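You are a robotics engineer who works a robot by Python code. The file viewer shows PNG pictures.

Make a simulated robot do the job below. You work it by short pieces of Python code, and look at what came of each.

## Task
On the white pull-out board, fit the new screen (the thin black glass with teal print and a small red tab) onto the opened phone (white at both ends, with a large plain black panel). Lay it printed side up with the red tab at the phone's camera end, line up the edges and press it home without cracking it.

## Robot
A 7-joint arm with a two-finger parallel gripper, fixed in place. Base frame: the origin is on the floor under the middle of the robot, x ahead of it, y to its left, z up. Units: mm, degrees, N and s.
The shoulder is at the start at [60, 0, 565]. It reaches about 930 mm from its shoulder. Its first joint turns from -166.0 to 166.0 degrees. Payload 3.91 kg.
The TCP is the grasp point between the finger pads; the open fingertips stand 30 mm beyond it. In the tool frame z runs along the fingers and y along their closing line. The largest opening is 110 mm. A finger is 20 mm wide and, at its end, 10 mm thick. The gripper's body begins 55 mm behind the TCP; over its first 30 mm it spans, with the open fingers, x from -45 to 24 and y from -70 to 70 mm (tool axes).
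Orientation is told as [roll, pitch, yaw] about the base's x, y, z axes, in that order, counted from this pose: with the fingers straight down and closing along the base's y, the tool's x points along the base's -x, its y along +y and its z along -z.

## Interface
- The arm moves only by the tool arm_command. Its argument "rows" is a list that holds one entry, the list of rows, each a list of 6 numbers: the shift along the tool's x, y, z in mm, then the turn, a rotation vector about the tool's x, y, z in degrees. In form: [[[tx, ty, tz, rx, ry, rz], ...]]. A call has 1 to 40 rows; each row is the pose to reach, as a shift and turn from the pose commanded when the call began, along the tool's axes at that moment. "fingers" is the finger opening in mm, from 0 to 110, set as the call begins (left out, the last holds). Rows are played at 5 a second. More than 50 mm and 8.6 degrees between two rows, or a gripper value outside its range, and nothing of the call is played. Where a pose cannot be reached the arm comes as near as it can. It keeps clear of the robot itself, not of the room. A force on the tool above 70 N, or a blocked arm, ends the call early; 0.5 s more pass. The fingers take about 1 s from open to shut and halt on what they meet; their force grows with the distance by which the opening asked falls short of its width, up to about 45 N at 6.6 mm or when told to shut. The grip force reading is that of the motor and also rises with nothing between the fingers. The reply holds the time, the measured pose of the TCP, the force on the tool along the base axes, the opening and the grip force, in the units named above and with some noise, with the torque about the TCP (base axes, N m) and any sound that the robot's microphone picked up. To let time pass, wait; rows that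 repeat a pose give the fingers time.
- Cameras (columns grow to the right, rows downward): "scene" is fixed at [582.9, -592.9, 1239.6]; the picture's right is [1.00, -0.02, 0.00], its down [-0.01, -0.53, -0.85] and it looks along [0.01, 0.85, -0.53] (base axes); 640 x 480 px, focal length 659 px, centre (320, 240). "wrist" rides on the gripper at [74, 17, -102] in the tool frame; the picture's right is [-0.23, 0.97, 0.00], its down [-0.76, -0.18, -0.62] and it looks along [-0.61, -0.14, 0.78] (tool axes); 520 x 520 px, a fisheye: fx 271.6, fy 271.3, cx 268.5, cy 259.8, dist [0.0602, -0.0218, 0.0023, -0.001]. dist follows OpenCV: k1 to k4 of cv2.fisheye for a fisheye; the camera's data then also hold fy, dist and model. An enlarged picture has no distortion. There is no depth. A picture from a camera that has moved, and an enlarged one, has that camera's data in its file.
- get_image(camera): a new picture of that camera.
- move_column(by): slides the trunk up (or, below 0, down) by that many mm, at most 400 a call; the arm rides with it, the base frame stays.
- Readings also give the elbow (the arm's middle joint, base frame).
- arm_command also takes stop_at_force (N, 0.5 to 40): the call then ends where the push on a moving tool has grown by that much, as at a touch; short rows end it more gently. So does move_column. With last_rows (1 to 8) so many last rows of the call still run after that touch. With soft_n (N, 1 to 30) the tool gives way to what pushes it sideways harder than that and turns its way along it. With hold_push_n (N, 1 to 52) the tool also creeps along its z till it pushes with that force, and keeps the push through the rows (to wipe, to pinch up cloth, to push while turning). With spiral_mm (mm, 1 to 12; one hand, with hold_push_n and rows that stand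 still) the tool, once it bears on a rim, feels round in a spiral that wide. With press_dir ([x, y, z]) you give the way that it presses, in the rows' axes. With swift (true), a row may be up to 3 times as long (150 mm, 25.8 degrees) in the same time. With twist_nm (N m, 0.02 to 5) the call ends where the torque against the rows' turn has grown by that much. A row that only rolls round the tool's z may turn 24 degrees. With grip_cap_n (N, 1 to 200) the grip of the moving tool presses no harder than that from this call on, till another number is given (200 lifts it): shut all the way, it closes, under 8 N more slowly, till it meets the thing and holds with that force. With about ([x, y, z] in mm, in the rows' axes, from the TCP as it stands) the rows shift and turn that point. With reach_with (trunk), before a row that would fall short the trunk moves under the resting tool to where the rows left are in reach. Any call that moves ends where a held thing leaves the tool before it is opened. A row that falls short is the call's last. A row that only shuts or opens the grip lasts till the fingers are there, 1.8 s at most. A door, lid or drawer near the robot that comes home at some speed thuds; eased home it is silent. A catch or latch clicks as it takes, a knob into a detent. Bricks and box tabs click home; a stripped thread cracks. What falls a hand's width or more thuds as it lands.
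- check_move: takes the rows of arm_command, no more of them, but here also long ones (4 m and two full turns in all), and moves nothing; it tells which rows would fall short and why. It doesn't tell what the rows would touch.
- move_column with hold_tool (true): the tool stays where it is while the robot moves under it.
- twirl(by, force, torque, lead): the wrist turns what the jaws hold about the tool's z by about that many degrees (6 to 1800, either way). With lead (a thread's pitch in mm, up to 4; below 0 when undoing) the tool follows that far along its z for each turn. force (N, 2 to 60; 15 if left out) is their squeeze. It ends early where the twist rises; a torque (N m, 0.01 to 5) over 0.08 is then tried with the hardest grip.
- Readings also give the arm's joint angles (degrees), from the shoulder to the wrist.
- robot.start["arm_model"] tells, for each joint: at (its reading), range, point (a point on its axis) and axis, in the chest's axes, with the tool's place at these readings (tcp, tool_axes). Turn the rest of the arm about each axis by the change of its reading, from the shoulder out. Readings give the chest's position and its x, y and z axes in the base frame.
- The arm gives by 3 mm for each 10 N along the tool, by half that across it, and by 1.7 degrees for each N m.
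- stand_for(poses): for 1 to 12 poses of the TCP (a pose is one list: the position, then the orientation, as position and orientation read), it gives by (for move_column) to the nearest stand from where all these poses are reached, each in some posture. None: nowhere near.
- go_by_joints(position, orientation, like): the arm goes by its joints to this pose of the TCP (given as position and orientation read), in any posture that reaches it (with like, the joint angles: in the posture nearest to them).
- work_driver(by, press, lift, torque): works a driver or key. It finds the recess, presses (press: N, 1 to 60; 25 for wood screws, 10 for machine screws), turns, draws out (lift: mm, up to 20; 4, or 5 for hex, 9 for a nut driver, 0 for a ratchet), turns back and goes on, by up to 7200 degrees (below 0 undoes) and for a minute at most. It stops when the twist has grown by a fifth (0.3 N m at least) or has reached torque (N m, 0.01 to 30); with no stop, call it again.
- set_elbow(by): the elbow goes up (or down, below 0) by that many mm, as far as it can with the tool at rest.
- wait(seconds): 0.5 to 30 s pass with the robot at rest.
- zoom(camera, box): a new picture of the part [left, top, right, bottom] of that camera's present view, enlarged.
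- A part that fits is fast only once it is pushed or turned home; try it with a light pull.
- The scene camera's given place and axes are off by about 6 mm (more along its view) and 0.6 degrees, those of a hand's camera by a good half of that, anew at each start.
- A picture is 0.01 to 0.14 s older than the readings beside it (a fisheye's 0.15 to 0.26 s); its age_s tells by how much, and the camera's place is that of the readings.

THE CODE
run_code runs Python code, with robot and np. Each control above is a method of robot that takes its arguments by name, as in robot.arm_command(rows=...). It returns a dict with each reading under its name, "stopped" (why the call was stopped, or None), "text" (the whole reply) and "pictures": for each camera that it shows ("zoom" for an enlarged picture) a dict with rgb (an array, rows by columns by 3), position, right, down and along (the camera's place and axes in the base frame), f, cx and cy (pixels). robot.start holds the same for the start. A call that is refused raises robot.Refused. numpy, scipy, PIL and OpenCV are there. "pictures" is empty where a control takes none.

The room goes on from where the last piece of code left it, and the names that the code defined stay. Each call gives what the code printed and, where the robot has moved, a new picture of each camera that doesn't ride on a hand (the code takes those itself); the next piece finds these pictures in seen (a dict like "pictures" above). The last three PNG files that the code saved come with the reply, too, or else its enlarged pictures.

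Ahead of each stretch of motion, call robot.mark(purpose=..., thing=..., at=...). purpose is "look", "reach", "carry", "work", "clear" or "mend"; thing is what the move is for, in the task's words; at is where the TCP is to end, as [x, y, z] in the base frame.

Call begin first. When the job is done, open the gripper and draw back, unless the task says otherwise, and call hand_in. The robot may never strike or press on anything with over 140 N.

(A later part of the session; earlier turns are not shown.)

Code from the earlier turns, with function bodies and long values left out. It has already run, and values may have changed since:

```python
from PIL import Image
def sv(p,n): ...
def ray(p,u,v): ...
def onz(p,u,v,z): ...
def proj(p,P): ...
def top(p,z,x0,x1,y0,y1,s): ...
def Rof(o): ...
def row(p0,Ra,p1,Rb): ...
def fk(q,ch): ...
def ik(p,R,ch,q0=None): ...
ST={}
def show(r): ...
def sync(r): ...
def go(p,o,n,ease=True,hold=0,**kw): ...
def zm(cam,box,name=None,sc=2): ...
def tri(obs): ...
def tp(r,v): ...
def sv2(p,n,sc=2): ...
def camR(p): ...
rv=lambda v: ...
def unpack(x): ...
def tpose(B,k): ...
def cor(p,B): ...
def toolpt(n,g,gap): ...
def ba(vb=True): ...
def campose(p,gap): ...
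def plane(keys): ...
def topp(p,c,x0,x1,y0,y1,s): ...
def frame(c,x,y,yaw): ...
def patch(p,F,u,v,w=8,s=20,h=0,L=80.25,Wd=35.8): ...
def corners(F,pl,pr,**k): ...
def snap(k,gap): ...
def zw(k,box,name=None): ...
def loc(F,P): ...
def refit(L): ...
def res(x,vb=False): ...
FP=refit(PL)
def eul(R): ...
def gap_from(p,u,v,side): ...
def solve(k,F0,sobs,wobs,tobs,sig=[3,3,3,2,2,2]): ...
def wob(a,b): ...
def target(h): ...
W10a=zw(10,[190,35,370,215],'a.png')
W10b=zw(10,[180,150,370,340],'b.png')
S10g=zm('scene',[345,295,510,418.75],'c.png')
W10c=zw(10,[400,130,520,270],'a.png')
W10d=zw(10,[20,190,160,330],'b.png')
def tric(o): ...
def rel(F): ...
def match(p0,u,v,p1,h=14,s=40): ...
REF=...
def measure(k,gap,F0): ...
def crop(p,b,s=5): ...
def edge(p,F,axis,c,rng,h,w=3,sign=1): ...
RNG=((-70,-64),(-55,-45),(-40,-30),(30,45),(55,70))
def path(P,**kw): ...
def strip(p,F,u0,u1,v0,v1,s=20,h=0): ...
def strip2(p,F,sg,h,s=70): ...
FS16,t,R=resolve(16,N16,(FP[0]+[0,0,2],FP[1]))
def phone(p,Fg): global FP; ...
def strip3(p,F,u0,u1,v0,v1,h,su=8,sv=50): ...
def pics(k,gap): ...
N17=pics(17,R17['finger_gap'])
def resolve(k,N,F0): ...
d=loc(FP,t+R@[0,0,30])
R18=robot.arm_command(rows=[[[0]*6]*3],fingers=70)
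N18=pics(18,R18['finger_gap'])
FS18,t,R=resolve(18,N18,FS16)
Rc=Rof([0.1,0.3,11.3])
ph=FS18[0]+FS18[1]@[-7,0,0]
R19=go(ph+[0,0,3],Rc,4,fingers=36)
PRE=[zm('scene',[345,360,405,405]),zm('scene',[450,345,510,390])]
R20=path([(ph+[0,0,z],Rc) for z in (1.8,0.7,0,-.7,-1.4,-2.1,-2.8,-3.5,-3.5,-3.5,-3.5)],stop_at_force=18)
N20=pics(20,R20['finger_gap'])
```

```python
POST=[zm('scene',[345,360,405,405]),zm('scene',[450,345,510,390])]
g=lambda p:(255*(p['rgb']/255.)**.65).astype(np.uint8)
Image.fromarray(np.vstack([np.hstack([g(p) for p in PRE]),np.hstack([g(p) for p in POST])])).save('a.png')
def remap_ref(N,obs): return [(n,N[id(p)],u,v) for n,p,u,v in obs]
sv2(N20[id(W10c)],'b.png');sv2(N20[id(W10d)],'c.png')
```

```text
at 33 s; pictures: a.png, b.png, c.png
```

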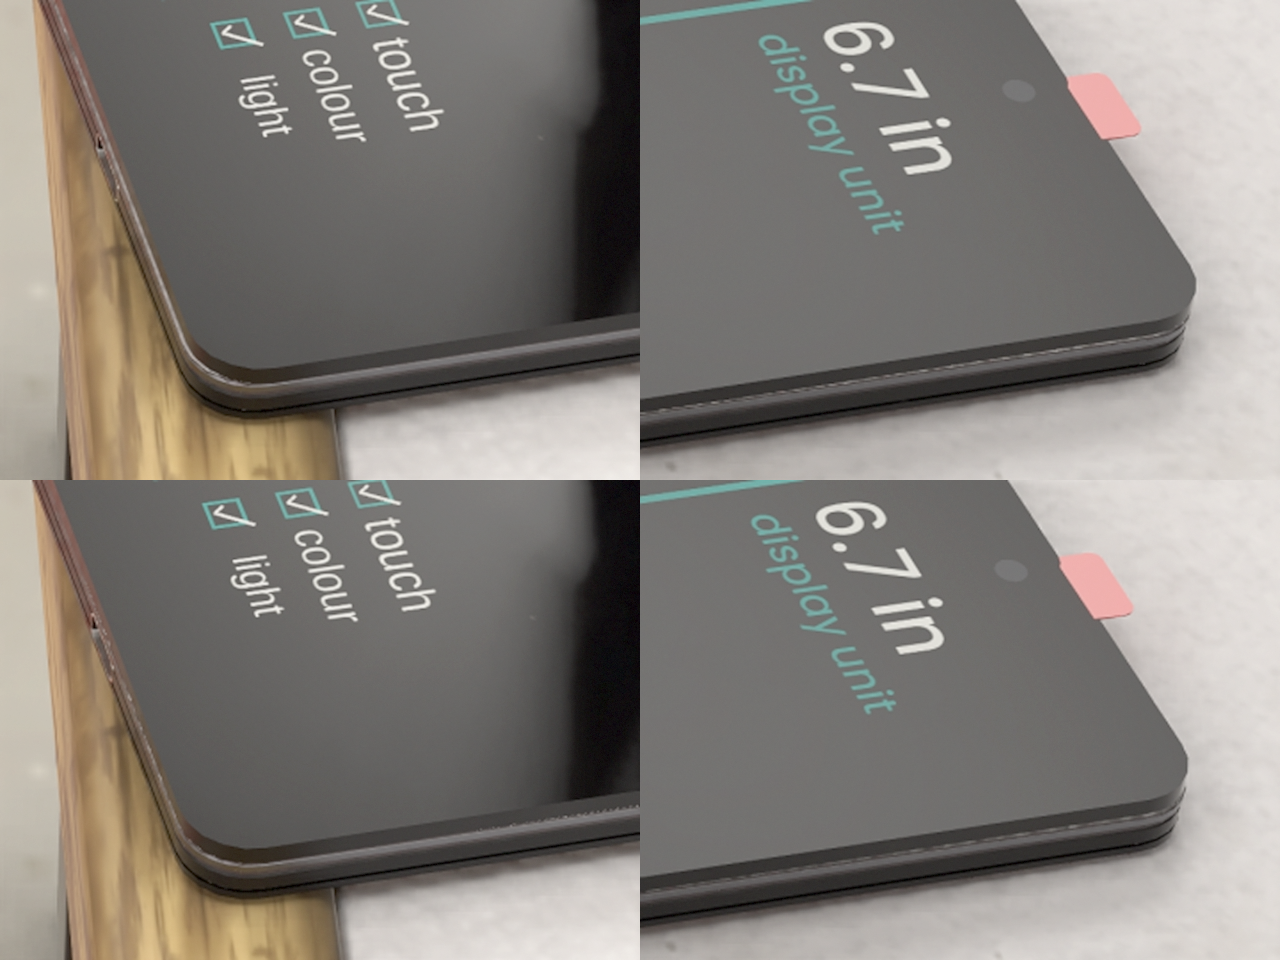

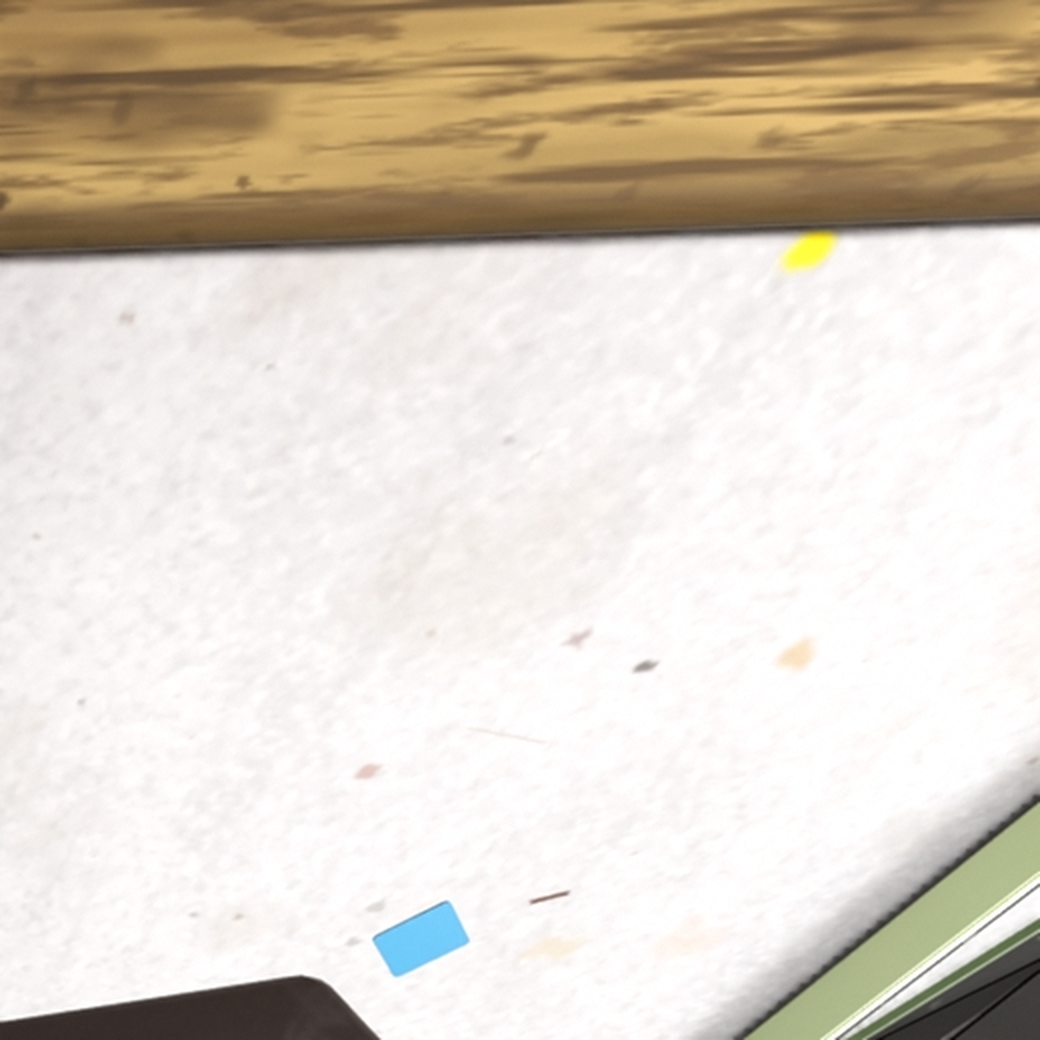

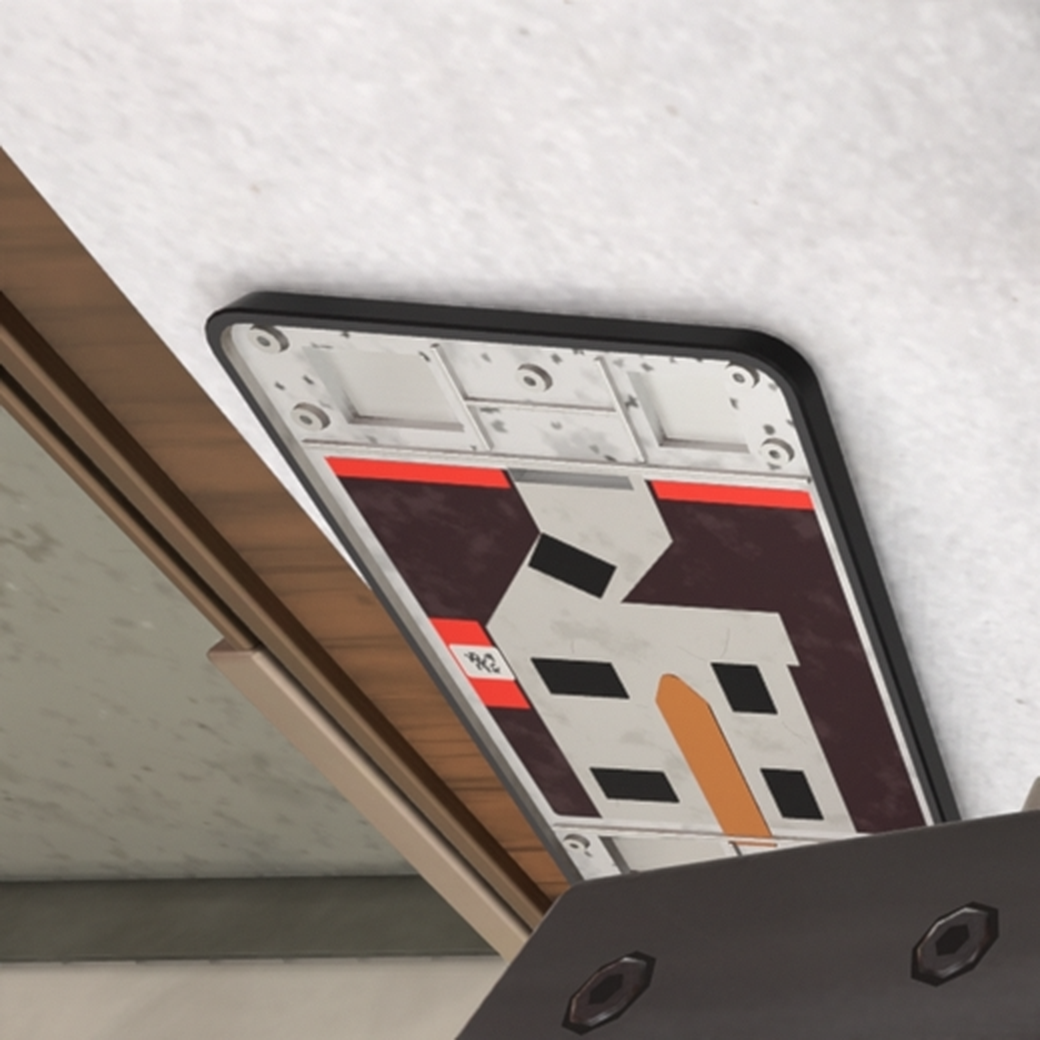

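```python
a_,b_,c_,d_,s_=[N20[id(p)] for p in (W10a,W10b,W10c,W10d,S10g)]
REF2=dict(s=[('white sq',W10a,548.5,555),('line0',W10a,486,471.5),('speck3',W10a,306,861),('speck4',W10b,652,619),('white sq',S10g,156.5,472.5),('line0',S10g,111,501),('line1',S10g,979.5,379),('speck2',S10g,1023.5,343),('hole',S10g,1085,453)],
 w=[('yellow',W10c,809,251),('pink',W10c,368,771.5),('dark',W10c,645.5,666),('dia',W10c,421,938.5),('boss1',W10d,739,377),('boss2',W10d,774,452.5)])
FS20,t,R=solve(20,FS18,remap_ref(N20,REF2['s']),remap_ref(N20,REF2['w']),[]);phone(s_,FP);rel(FS20)
print([loc(FS20,t+R@np.array(v)) for v in ([10,27,30],[-10,27,30],[10,-27,30],[-10,-27,30])])
```

```text
res [ 0.1 -0.3  0.2 -0.6  0.1  0.3 -0.6 -0.   1.3 -0.4  0.7  0.4 -0.4 -0.6 -0.   0.2 -0.5  0.2  0.  -0.5 -1.  -0.1  0.5  0.1 -0.5  0.9  0.   0.5  1.2  0.4  0.7
  0.7 -1.5  0.  -0.2  0.6 -0.3  0.   0.  -0.   0.   0. ]
tool [698.99 -36.79 758.93] [-0.13  0.23 11.32]
screen [707.12 -35.18 728.81] [ 0.02  0.81 11.41]
tips [array([-18.35,  35.99,  -0.19]), array([ 1.65, 35.95,  0.02]), array([-18.47, -36.01,  -0.  ]), array([  1.53, -36.05,   0.2 ])]
phone [-0.81  3.02  0.  ] [ 0.    0.   -0.83] [0. 0. 0. 0. 0.]
rel to phone [ 0.36 -0.04  2.31] [-0.1   0.04  0.13]
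[array([-18.36,  26.99,  -0.16]), array([ 1.64, 26.95,  0.04]), array([-18.46, -27.01,  -0.03]), array([  1.54, -27.05,   0.17])]
at 33 s; pictures: none, as the robot has not moved
```

```python
pg=ph.copy();pg[2]=757.6;pg[:2]+=FP[1][:2,0]*-1
robot.mark(purpose='reach',thing='new screen (light pull to check the fit)',at=[float(x) for x in pg])
r=go(ph+[0,0,3],Rc,3)
R21=path([(pg+[0,0,z],Rc) for z in (5,5.2,5,4.5,3,1,0,0)],fingers=79,stop_at_force=4)
N21=pics(21,R21['finger_gap'])
REF=dict(s=[(n,N20[id(p)],u,v) for n,p,u,v in REF2['s']],w=[(n,N20[id(p)],u,v) for n,p,u,v in REF2['w']],t=[])
def NN(N): return {id(N20[k]):N[k] for k in N}|N
FS21,t,R=resolve(21,NN(N21),FS20)
```

```text
t 34.0 p [701.4, -36.8, 760.5] o [0.0, 0.4, 11.4] F [-0.5, 0.3, -0.7] M [0.0, 0.03, 0.0] gap 35.5 grip 0.0 stop None
    joint angles: [3.2, 51.4, -0.6, 22.8, 0.4, 105.9, -14.8]
    joints allow a turn about the tool's z of: [190.0, -160.0]
    trunk travel left (down, up): [-190.0, 0.0]
t 35.7 p [698.9, -36.6, 757.1] o [0.0, 0.4, 11.3] F [-0.2, -0.3, 0.2] M [0.0, 0.02, -0.03] gap 78.6 grip 0.1 stop None
    joint angles: [3.2, 50.1, -0.7, 26.1, 0.4, 104.0, -14.8]
    joints allow a turn about the tool's z of: [190.0, -160.0]
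    trunk travel left (down, up): [-190.0, 0.0]
{'position': array([699.47, -37.42, 759.28]), 'orientation': array([-0.16,  0.44, 11.21]), 'finger_gap': 78.6}
res [-0.  -0.   0.1 -0.6  0.2  0.5 -0.5 -0.2  1.5 -0.5 -0.3  0.5 -0.  -0.8  0.2  0.3 -0.6  0.2  0.2 -0.2 -1.3 -0.2  0.7 -0.2 -0.3  0.7  0.   0.6  0.9  0.1 -0.4
  0.8 -2.2  0.1  0.3  1.2  0.   0.   0.   0.1  0.  -0. ]
tool [699.18 -36.76 757.53] [-0.15  0.47 11.33]
screen [707.19 -35.06 728.87] [ 0.15  0.84 11.37]
tips [array([-18.38,  35.83,  -1.71]), array([ 1.62, 35.82, -1.58]), array([-18.43, -36.17,  -1.34]), array([  1.57, -36.18,  -1.21])]
phone [-0.91  3.16 -0.  ] [ 0.    0.   -0.87] [0. 0. 0. 0. 0.]
rel to phone [ 0.54 -0.06  2.37] [0.03 0.08 0.13]
at 36 s; pictures: scene, a.png, b.png, c.png
```

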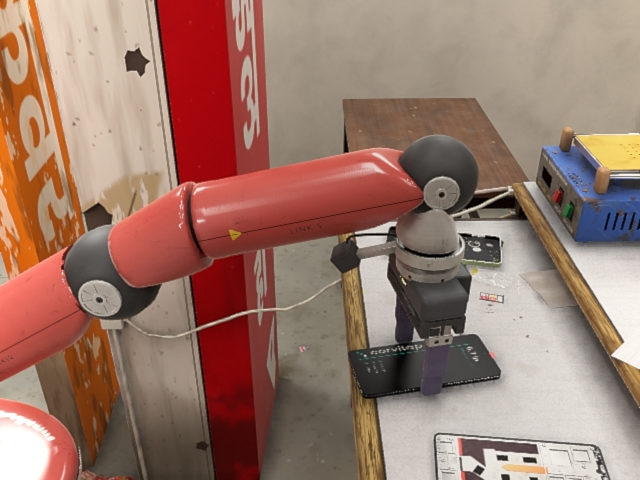

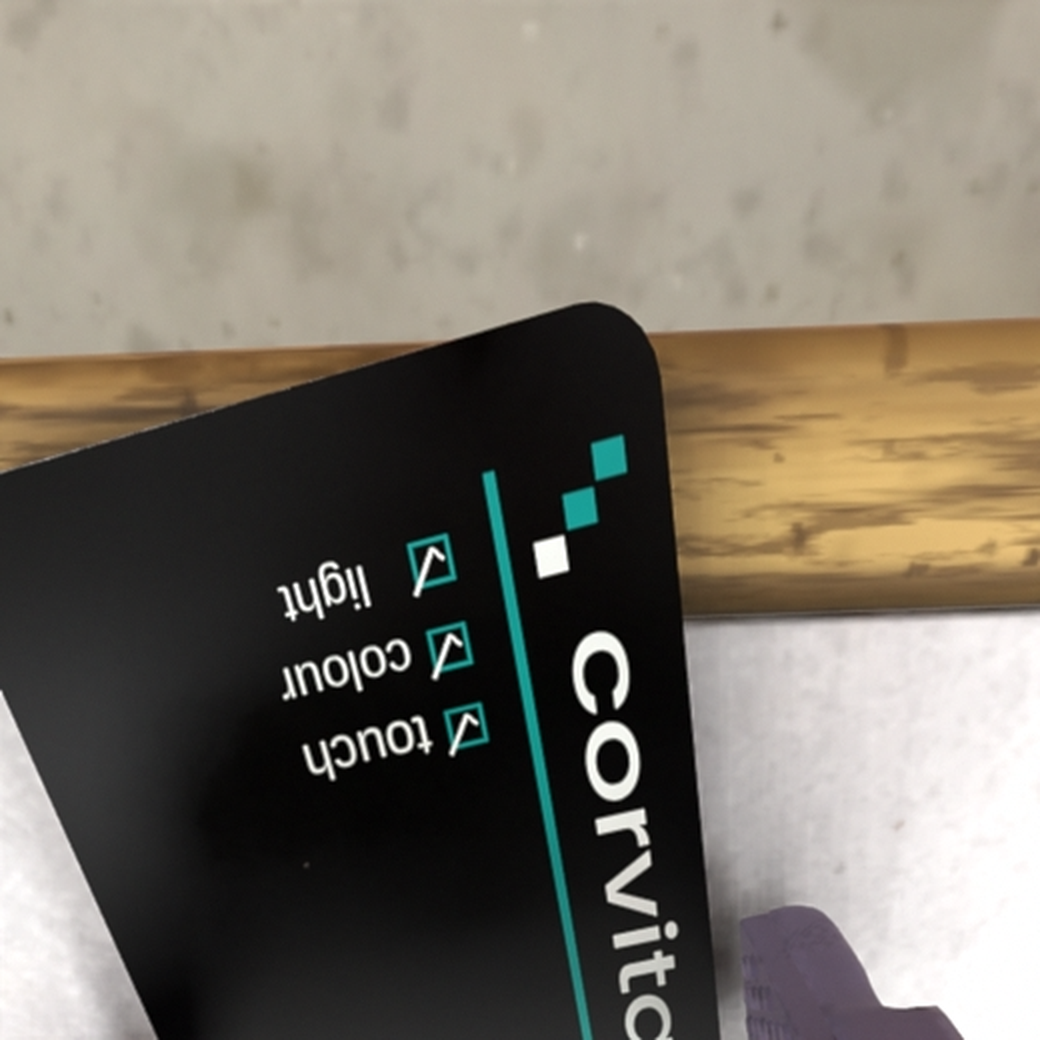

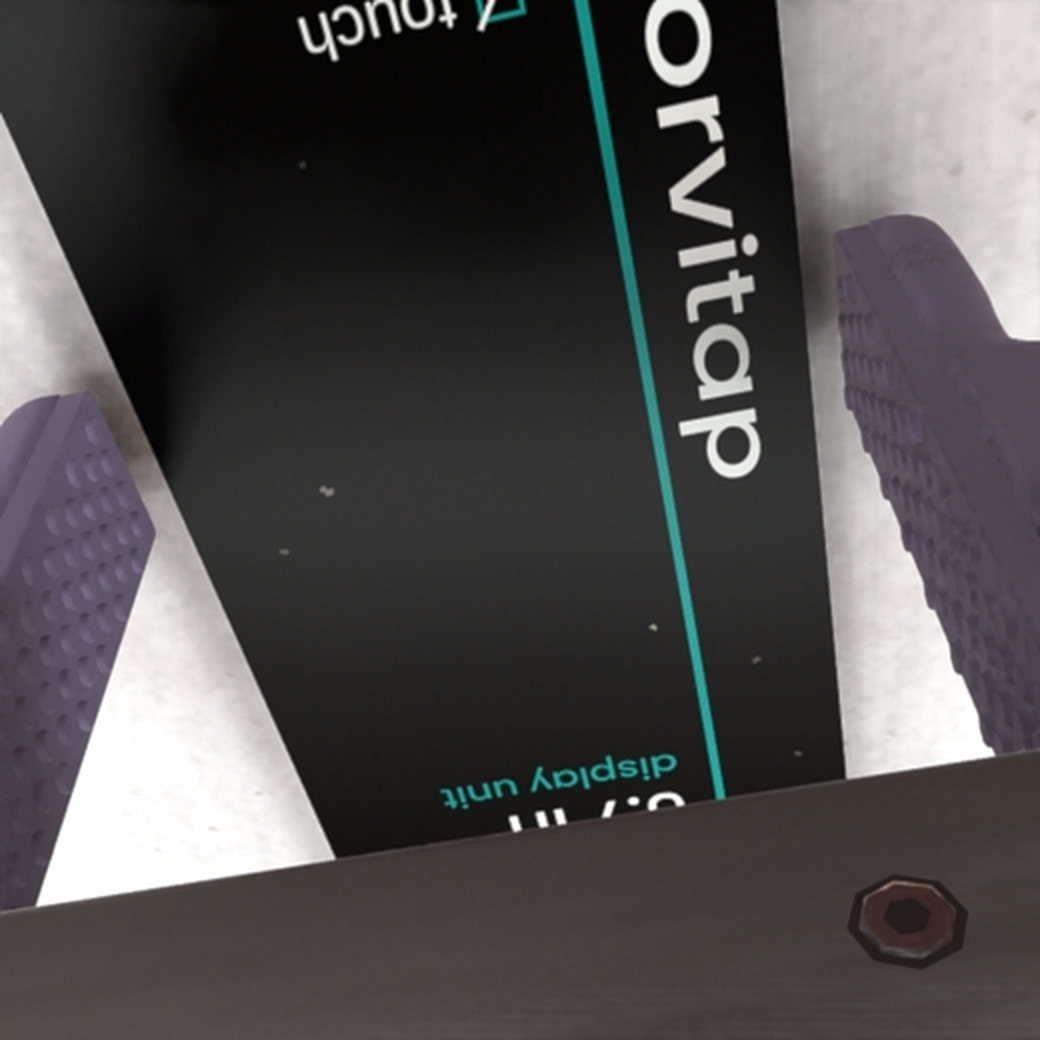

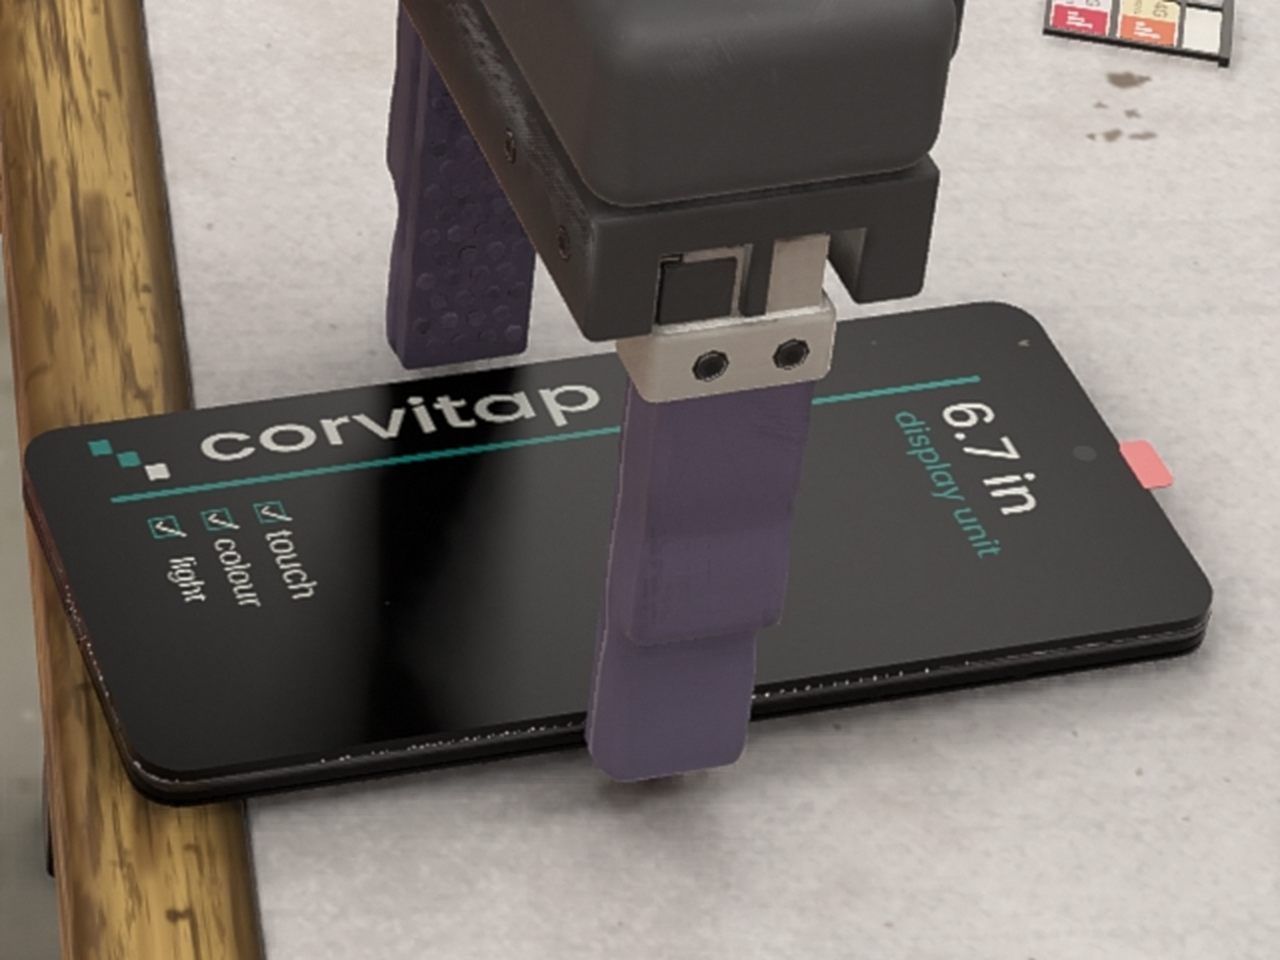

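```python
robot.mark(purpose='work',thing='new screen (light pull to check the fit)',at=[float(x) for x in pg+[0,0,3]])
r=robot.arm_command(rows=[[[0]*6]*2],fingers=69);show(r)
assert r['grip_force']>6
R22=go(pg+[0,0,3.2],Rc,3,hold=2)
N22=pics(22,R22['finger_gap'])
FPk=FP
FS22,t,R=resolve(22,NN(N22),FS20);FP=FPk
print('screen rose',loc(FS21,FS22[0]))
for F,N in ((FS21,N21),(FS22,N22)): print([edge(N[id(S10g)],F,1,-36,r_,-7.3,w=4,sign=-1) for r_ in RNG])
```

```text
t 36.5 p [698.9, -35.9, 757.1] o [-0.3, 0.1, 11.3] F [0.4, -0.1, -1.0] M [0.01, 0.01, 0.0] gap 71.2 grip 16.0 stop None
    mean force: [0.0, 0.23, -0.06]
    joint angles: [3.1, 49.0, -0.7, 28.3, 0.3, 102.5, -14.8]
    joints allow a turn about the tool's z of: [190.0, -160.0]
    trunk travel left (down, up): [-190.0, 0.0]
    heard: pop
t 37.6 p [698.6, -36.4, 759.9] o [-0.3, 0.1, 11.3] F [0.0, -0.4, 0.1] M [-0.04, 0.02, 0.01] gap 71.2 grip 16.4 stop None
    mean force: [0.03, 0.37, -0.4]
    joint angles: [3.1, 49.4, -0.7, 27.0, 0.3, 103.4, -14.8]
    joints allow a turn about the tool's z of: [190.0, -160.0]
    trunk travel left (down, up): [-190.0, 0.0]
{'position': array([698.14, -35.84, 762.39]), 'orientation': array([-0.27,  0.15, 11.34]), 'finger_gap': 71.2}
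res [ 0.1 -0.4  0.1 -0.7  0.2  0.7 -0.2  0.4  0.6 -0.3  0.7  0.6  0.5 -0.6 -0.4  0.1 -0.7  0.7  0.  -0.8 -1.5 -0.2  0.5  0.1 -0.7  0.9  0.   0.3  1.  -0.   0.1
 -0.6 -2.1 -0.6 -0.2 -0.1 -0.2  0.1  1.4  0.  -0.  -0. ]
tool [698.25 -36.36 760.68] [-0.34  0.14 11.33]
screen [706.56 -34.83 732.9 ] [ 0.06  0.77 11.33]
tips [array([-18.49,  35.95,  -2.7 ]), array([ 1.51, 35.95, -2.47]), array([-18.49, -36.05,  -2.19]), array([  1.51, -36.05,  -1.97])]
phone [-0.81  3.    0.  ] [ 0.   0.  -0.8] [ 0.    0.    0.   -0.05  0.  ]
rel to phone [-0.18  0.45  6.39] [-0.06  0.    0.02]
screen rose [-0.63  0.36  4.02]
[-35.85, -35.9, -35.9, -35.95, -35.95]
[-34.95, -34.95, -34.95, -34.95, -35.0]
at 38 s; pictures: scene, a.png, b.png, c.png
```

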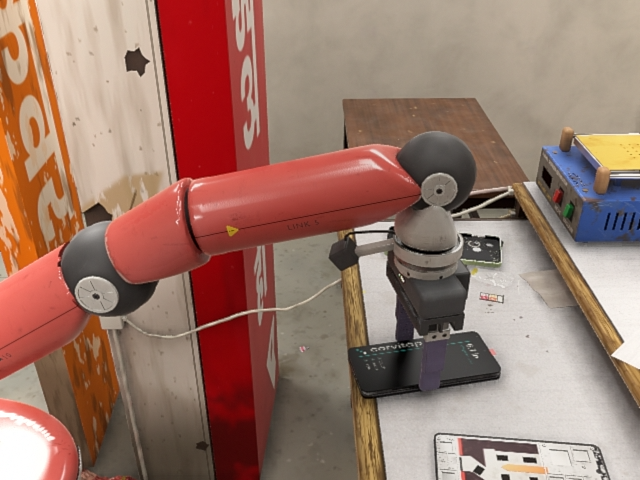

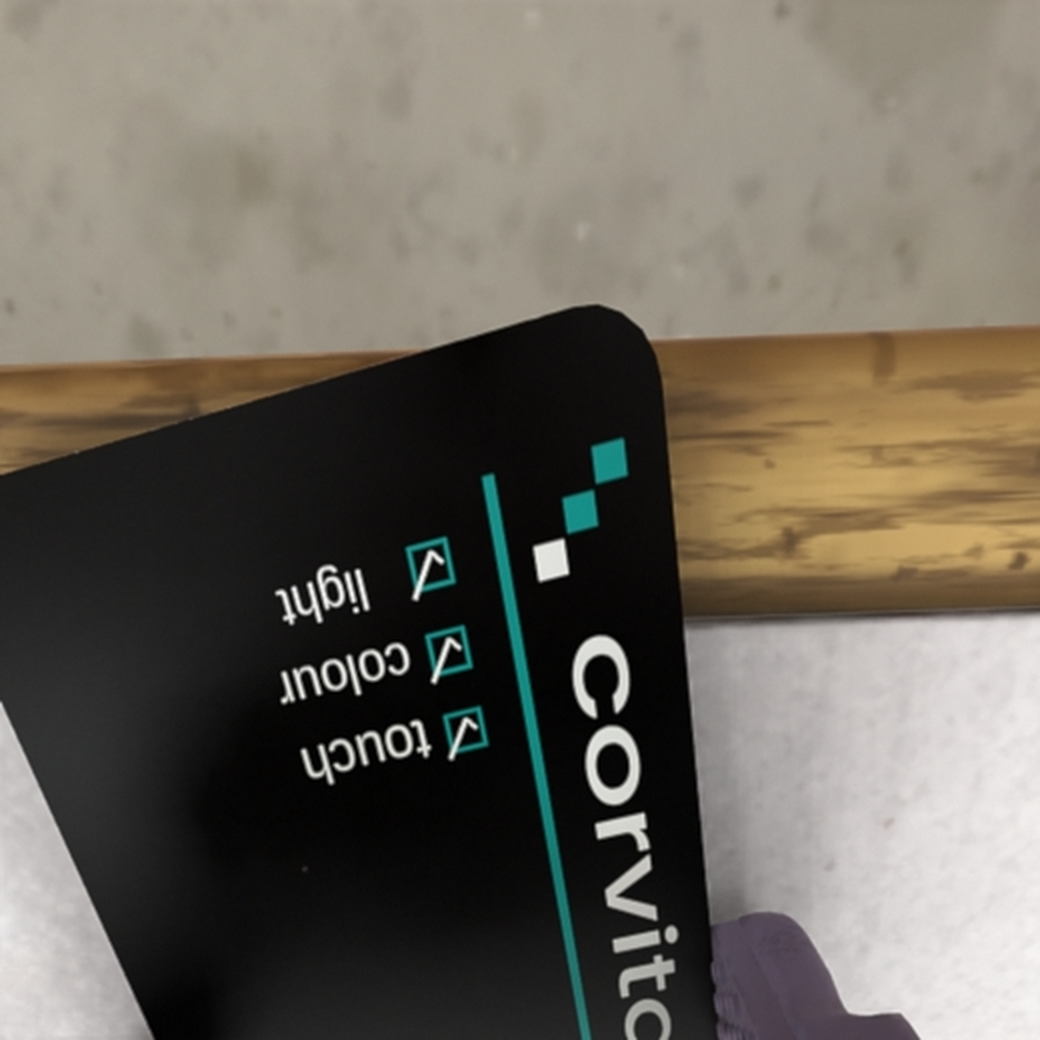

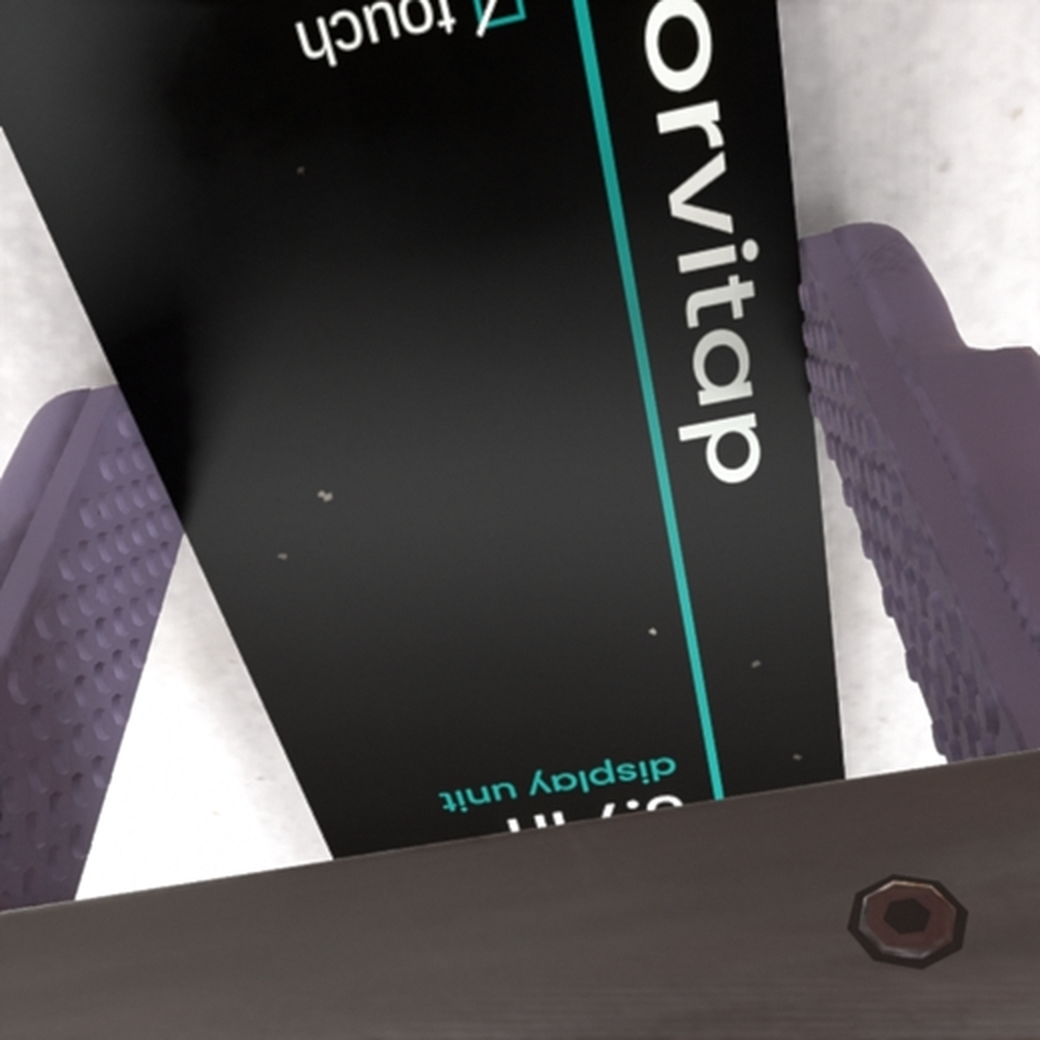

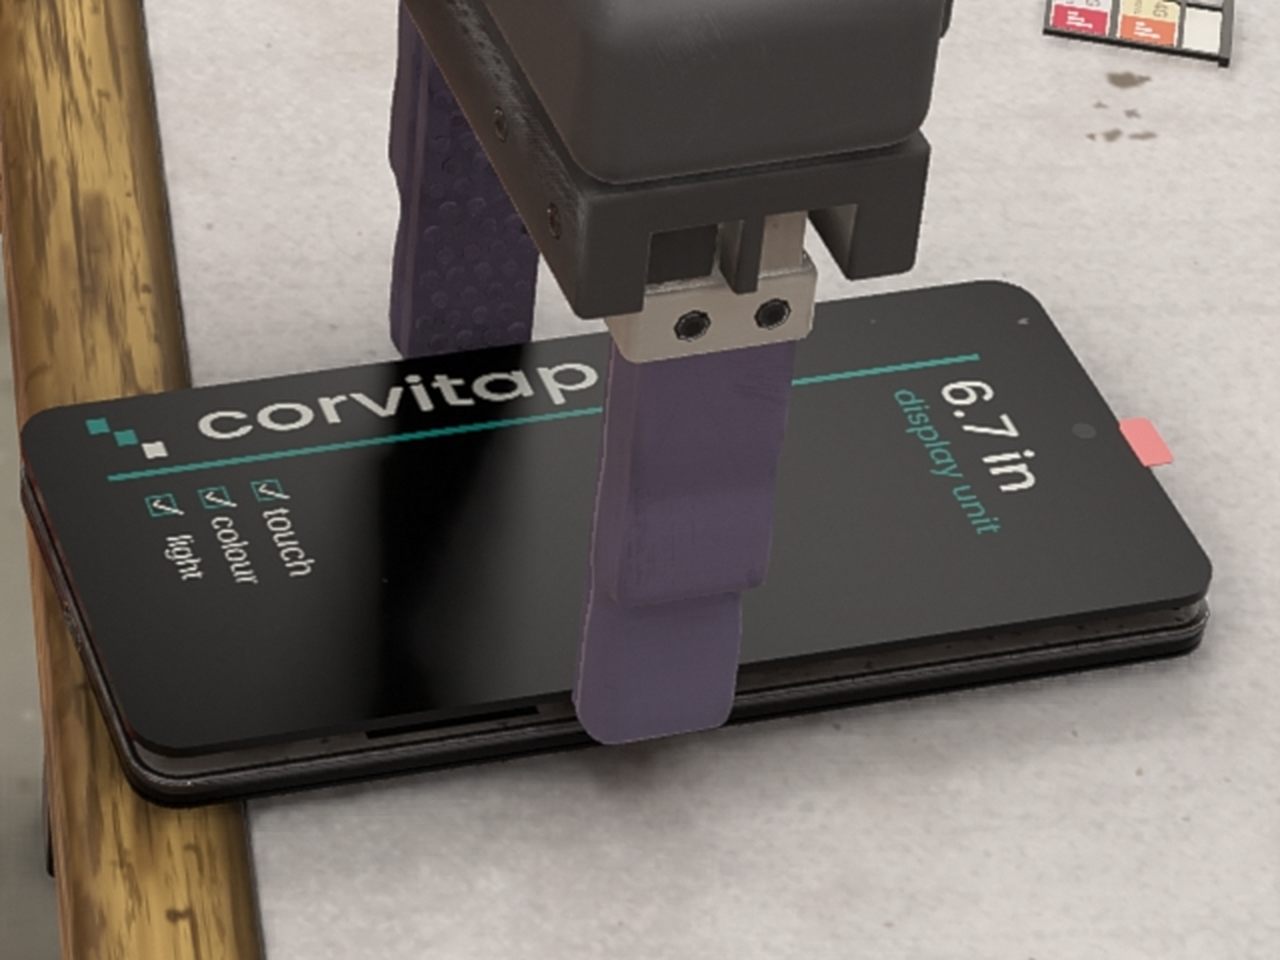

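```python
for q in ([3.2,50.1,-0.7,26.1,0.4,104.0,-14.8],[3.1,49.0,-0.7,28.3,0.3,102.5,-14.8],[3.1,49.4,-0.7,27.0,0.3,103.4,-14.8]):print(fk(np.array(q),635)[0])
phone(N22[id(S10g)],FP)
ST['p'],ST['R']=t,R
Hs=(R.T@(FS22[0]-t),R.T@FS22[1])
pt,Rt=target(2.4);pt=pt+FP[1]@[0.2,0,0];print(pt,eul(Rt))
up=t+[-6,-1.2,16]
print(robot.check_move(rows=[[row(t,R,up,R),row(t,R,pt,Rt)]])['text'])
robot.mark(purpose='mend',thing='new screen',at=[float(x) for x in pt])
R23=path([(t+(up-t)*s,R) for s in (.2,.65,.95,1)]+[(up+(pt-up)*s,Rt) for s in (.1,.4,.75,.93,1,1,1)])
N23=pics(23,R23['finger_gap'])
FS23,t,R=resolve(23,NN(N23),FS20)
```

```text
[696.29 -37.63 761.04]
[695.89 -36.97 760.7 ]
[695.58 -36.89 763.7 ]
phone [-0.81  3.    0.  ] [ 0.   0.  -0.8] [ 0.    0.    0.   -0.05  0.  ]
[698.69 -36.75 758.68] [-0.28  0.13 11.32]
every row is in reach
t 39.9 p [697.5, -37.4, 757.7] o [0.3, 0.1, 11.4] F [0.4, 0.2, -0.3] M [0.02, 0.0, 0.01] gap 71.2 grip 16.7 stop None
    mean force: [0.15, -0.48, -0.14]
    joint angles: [3.4, 49.1, -0.5, 27.9, 0.6, 102.9, -14.9]
    joints allow a turn about the tool's z of: [190.0, -160.0]
    trunk travel left (down, up): [-190.0, 0.0]
{'position': array([698.42, -36.79, 758.82]), 'orientation': array([ 0.13,  0.19, 11.32]), 'finger_gap': 71.2}
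res [ 0.1 -0.4  0.3 -0.7  0.2  0.3 -1.   0.   1.  -0.3  2.   0.4 -0.9 -0.6 -0.   0.2 -0.6  0.1 -0.1 -0.4 -1.2 -0.1  1.   0.1 -0.5  0.9  0.2  0.6  1.   0.6 -0.4
 -0.3 -0.7  0.1 -0.3  0.2 -0.3 -0.1  0.5  0.2  0.  -0.1]
tool [698.07 -37.06 758.27] [ 0.13  0.16 11.34]
screen [706.34 -35.35 730.39] [ 0.4   0.74 11.3 ]
tips [array([-18.53,  35.98,  -2.51]), array([ 1.47, 36.  , -2.31]), array([-18.47, -36.01,  -2.17]), array([  1.52, -36.  ,  -1.96])]
phone [-1.31  3.01  0.  ] [ 0.   0.  -0.8] [0. 0. 0. 0. 0.]
rel to phone [ 0.04 -0.02  3.89] [ 0.28 -0.02 -0.01]
at 40 s; pictures: scene, a.png, b.png, c.png
```

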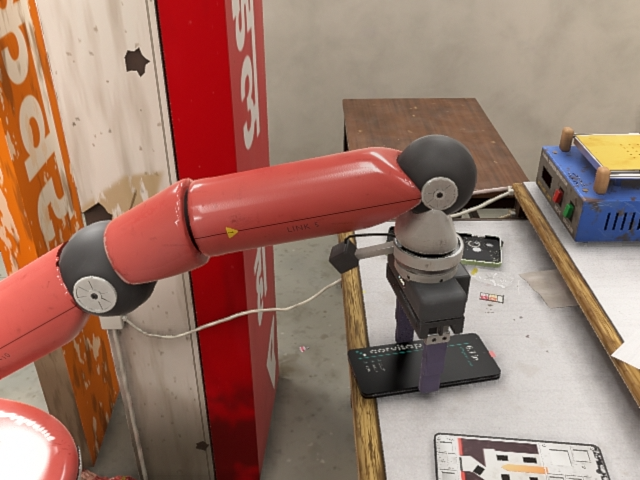

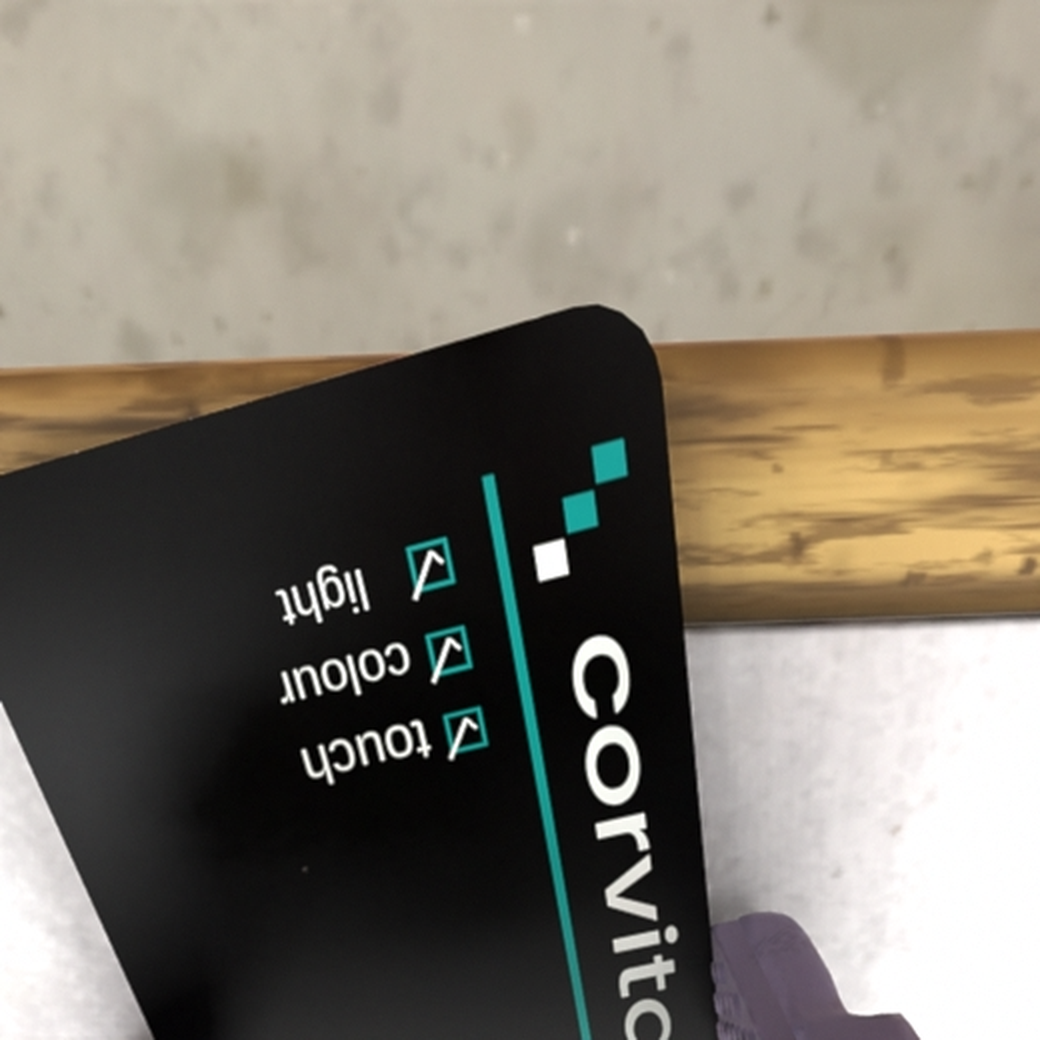

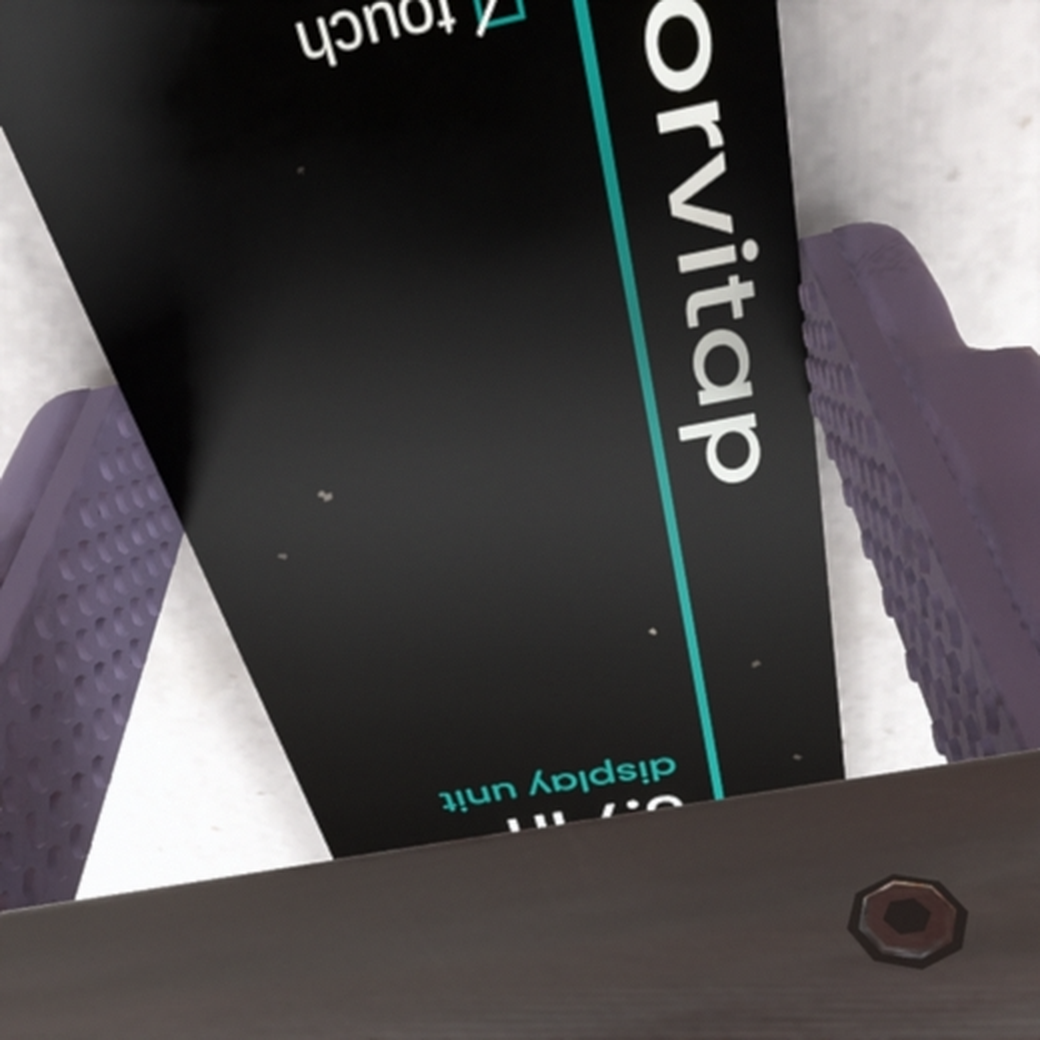

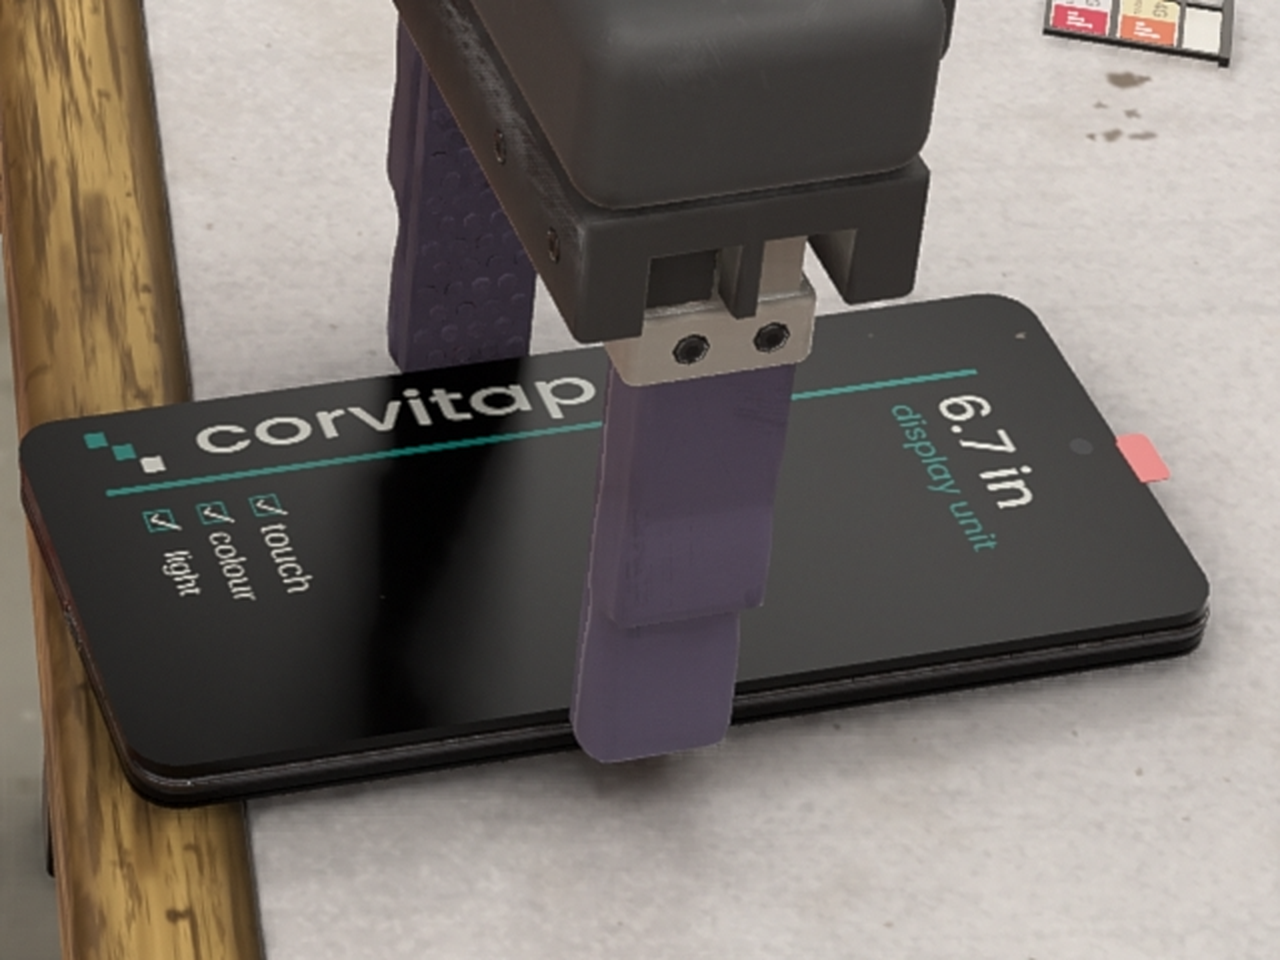

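```python
ST['p'],ST['R']=t,R
Rc=Rof([0.0,0.3,11.3])
ph=t.copy();ph[2]=758.9
robot.mark(purpose='clear',thing='new screen',at=[float(x) for x in ph+[0,0,4]])
r=path([(t,R),(t,R),(t,R),(t+[0,0,2.5],R),(ph+[0,0,4],Rc)],fingers=79)
robot.mark(purpose='reach',thing='new screen (to press it home)',at=[float(x) for x in ph])
R24=go(ph+[0,0,2.8],Rc,3,fingers=36)
N24=pics(24,R24['finger_gap'])
FS24,t,R=resolve(24,NN(N24),FS20)
```

```text
t 41.5 p [699.3, -37.2, 764.0] o [0.3, 0.2, 11.4] F [0.1, -0.7, -0.5] M [0.02, -0.01, 0.01] gap 79.0 grip 0.0 stop None
    joint angles: [3.4, 50.8, -0.5, 23.9, 0.6, 105.4, -14.9]
    joints allow a turn about the tool's z of: [190.0, -160.0]
    trunk travel left (down, up): [-190.0, 0.0]
t 42.7 p [698.6, -37.5, 761.9] o [0.1, 0.4, 11.3] F [-0.6, -0.2, 0.8] M [0.04, 0.03, -0.01] gap 36.3 grip 0.1 stop None
    joint angles: [3.4, 50.6, -0.5, 24.4, 0.5, 105.2, -14.9]
    joints allow a turn about the tool's z of: [190.0, -160.0]
    trunk travel left (down, up): [-190.0, 0.0]
{'position': array([699.14, -38.53, 763.8 ]), 'orientation': array([ 0.01,  0.54, 11.24]), 'finger_gap': 36.3}
res [-0.  -0.4  0.1 -0.5  0.2  0.5 -0.3  0.2  1.4 -0.4 -0.1  0.5  0.7 -0.5 -0.5  0.2 -0.6  0.3 -0.3 -1.  -1.2  0.1  0.7  0.3 -0.2  1.1  0.2  0.2  1.1  0.2 -0.5
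  2.1 -1.5  0.8 -0.6  1.  -0.2 -0.1 -0.   0.   0.  -0. ]
tool [698.7  -36.81 762.6 ] [ 0.07  0.48 11.34]
screen [706.5  -35.42 728.8 ] [ 0.07  0.87 11.36]
tips [array([-18.21,  36.22,   3.61]), array([ 1.79, 36.21,  3.74]), array([-18.24, -35.78,   3.61]), array([  1.76, -35.79,   3.74])]
phone [-2.81  3.03 -0.  ] [ 0.   0.  -0.8] [0. 0. 0. 0. 0.]
rel to phone [ 1.69 -0.13  2.29] [-0.04  0.1   0.04]
at 43 s; pictures: scene, a.png, b.png, c.png
```

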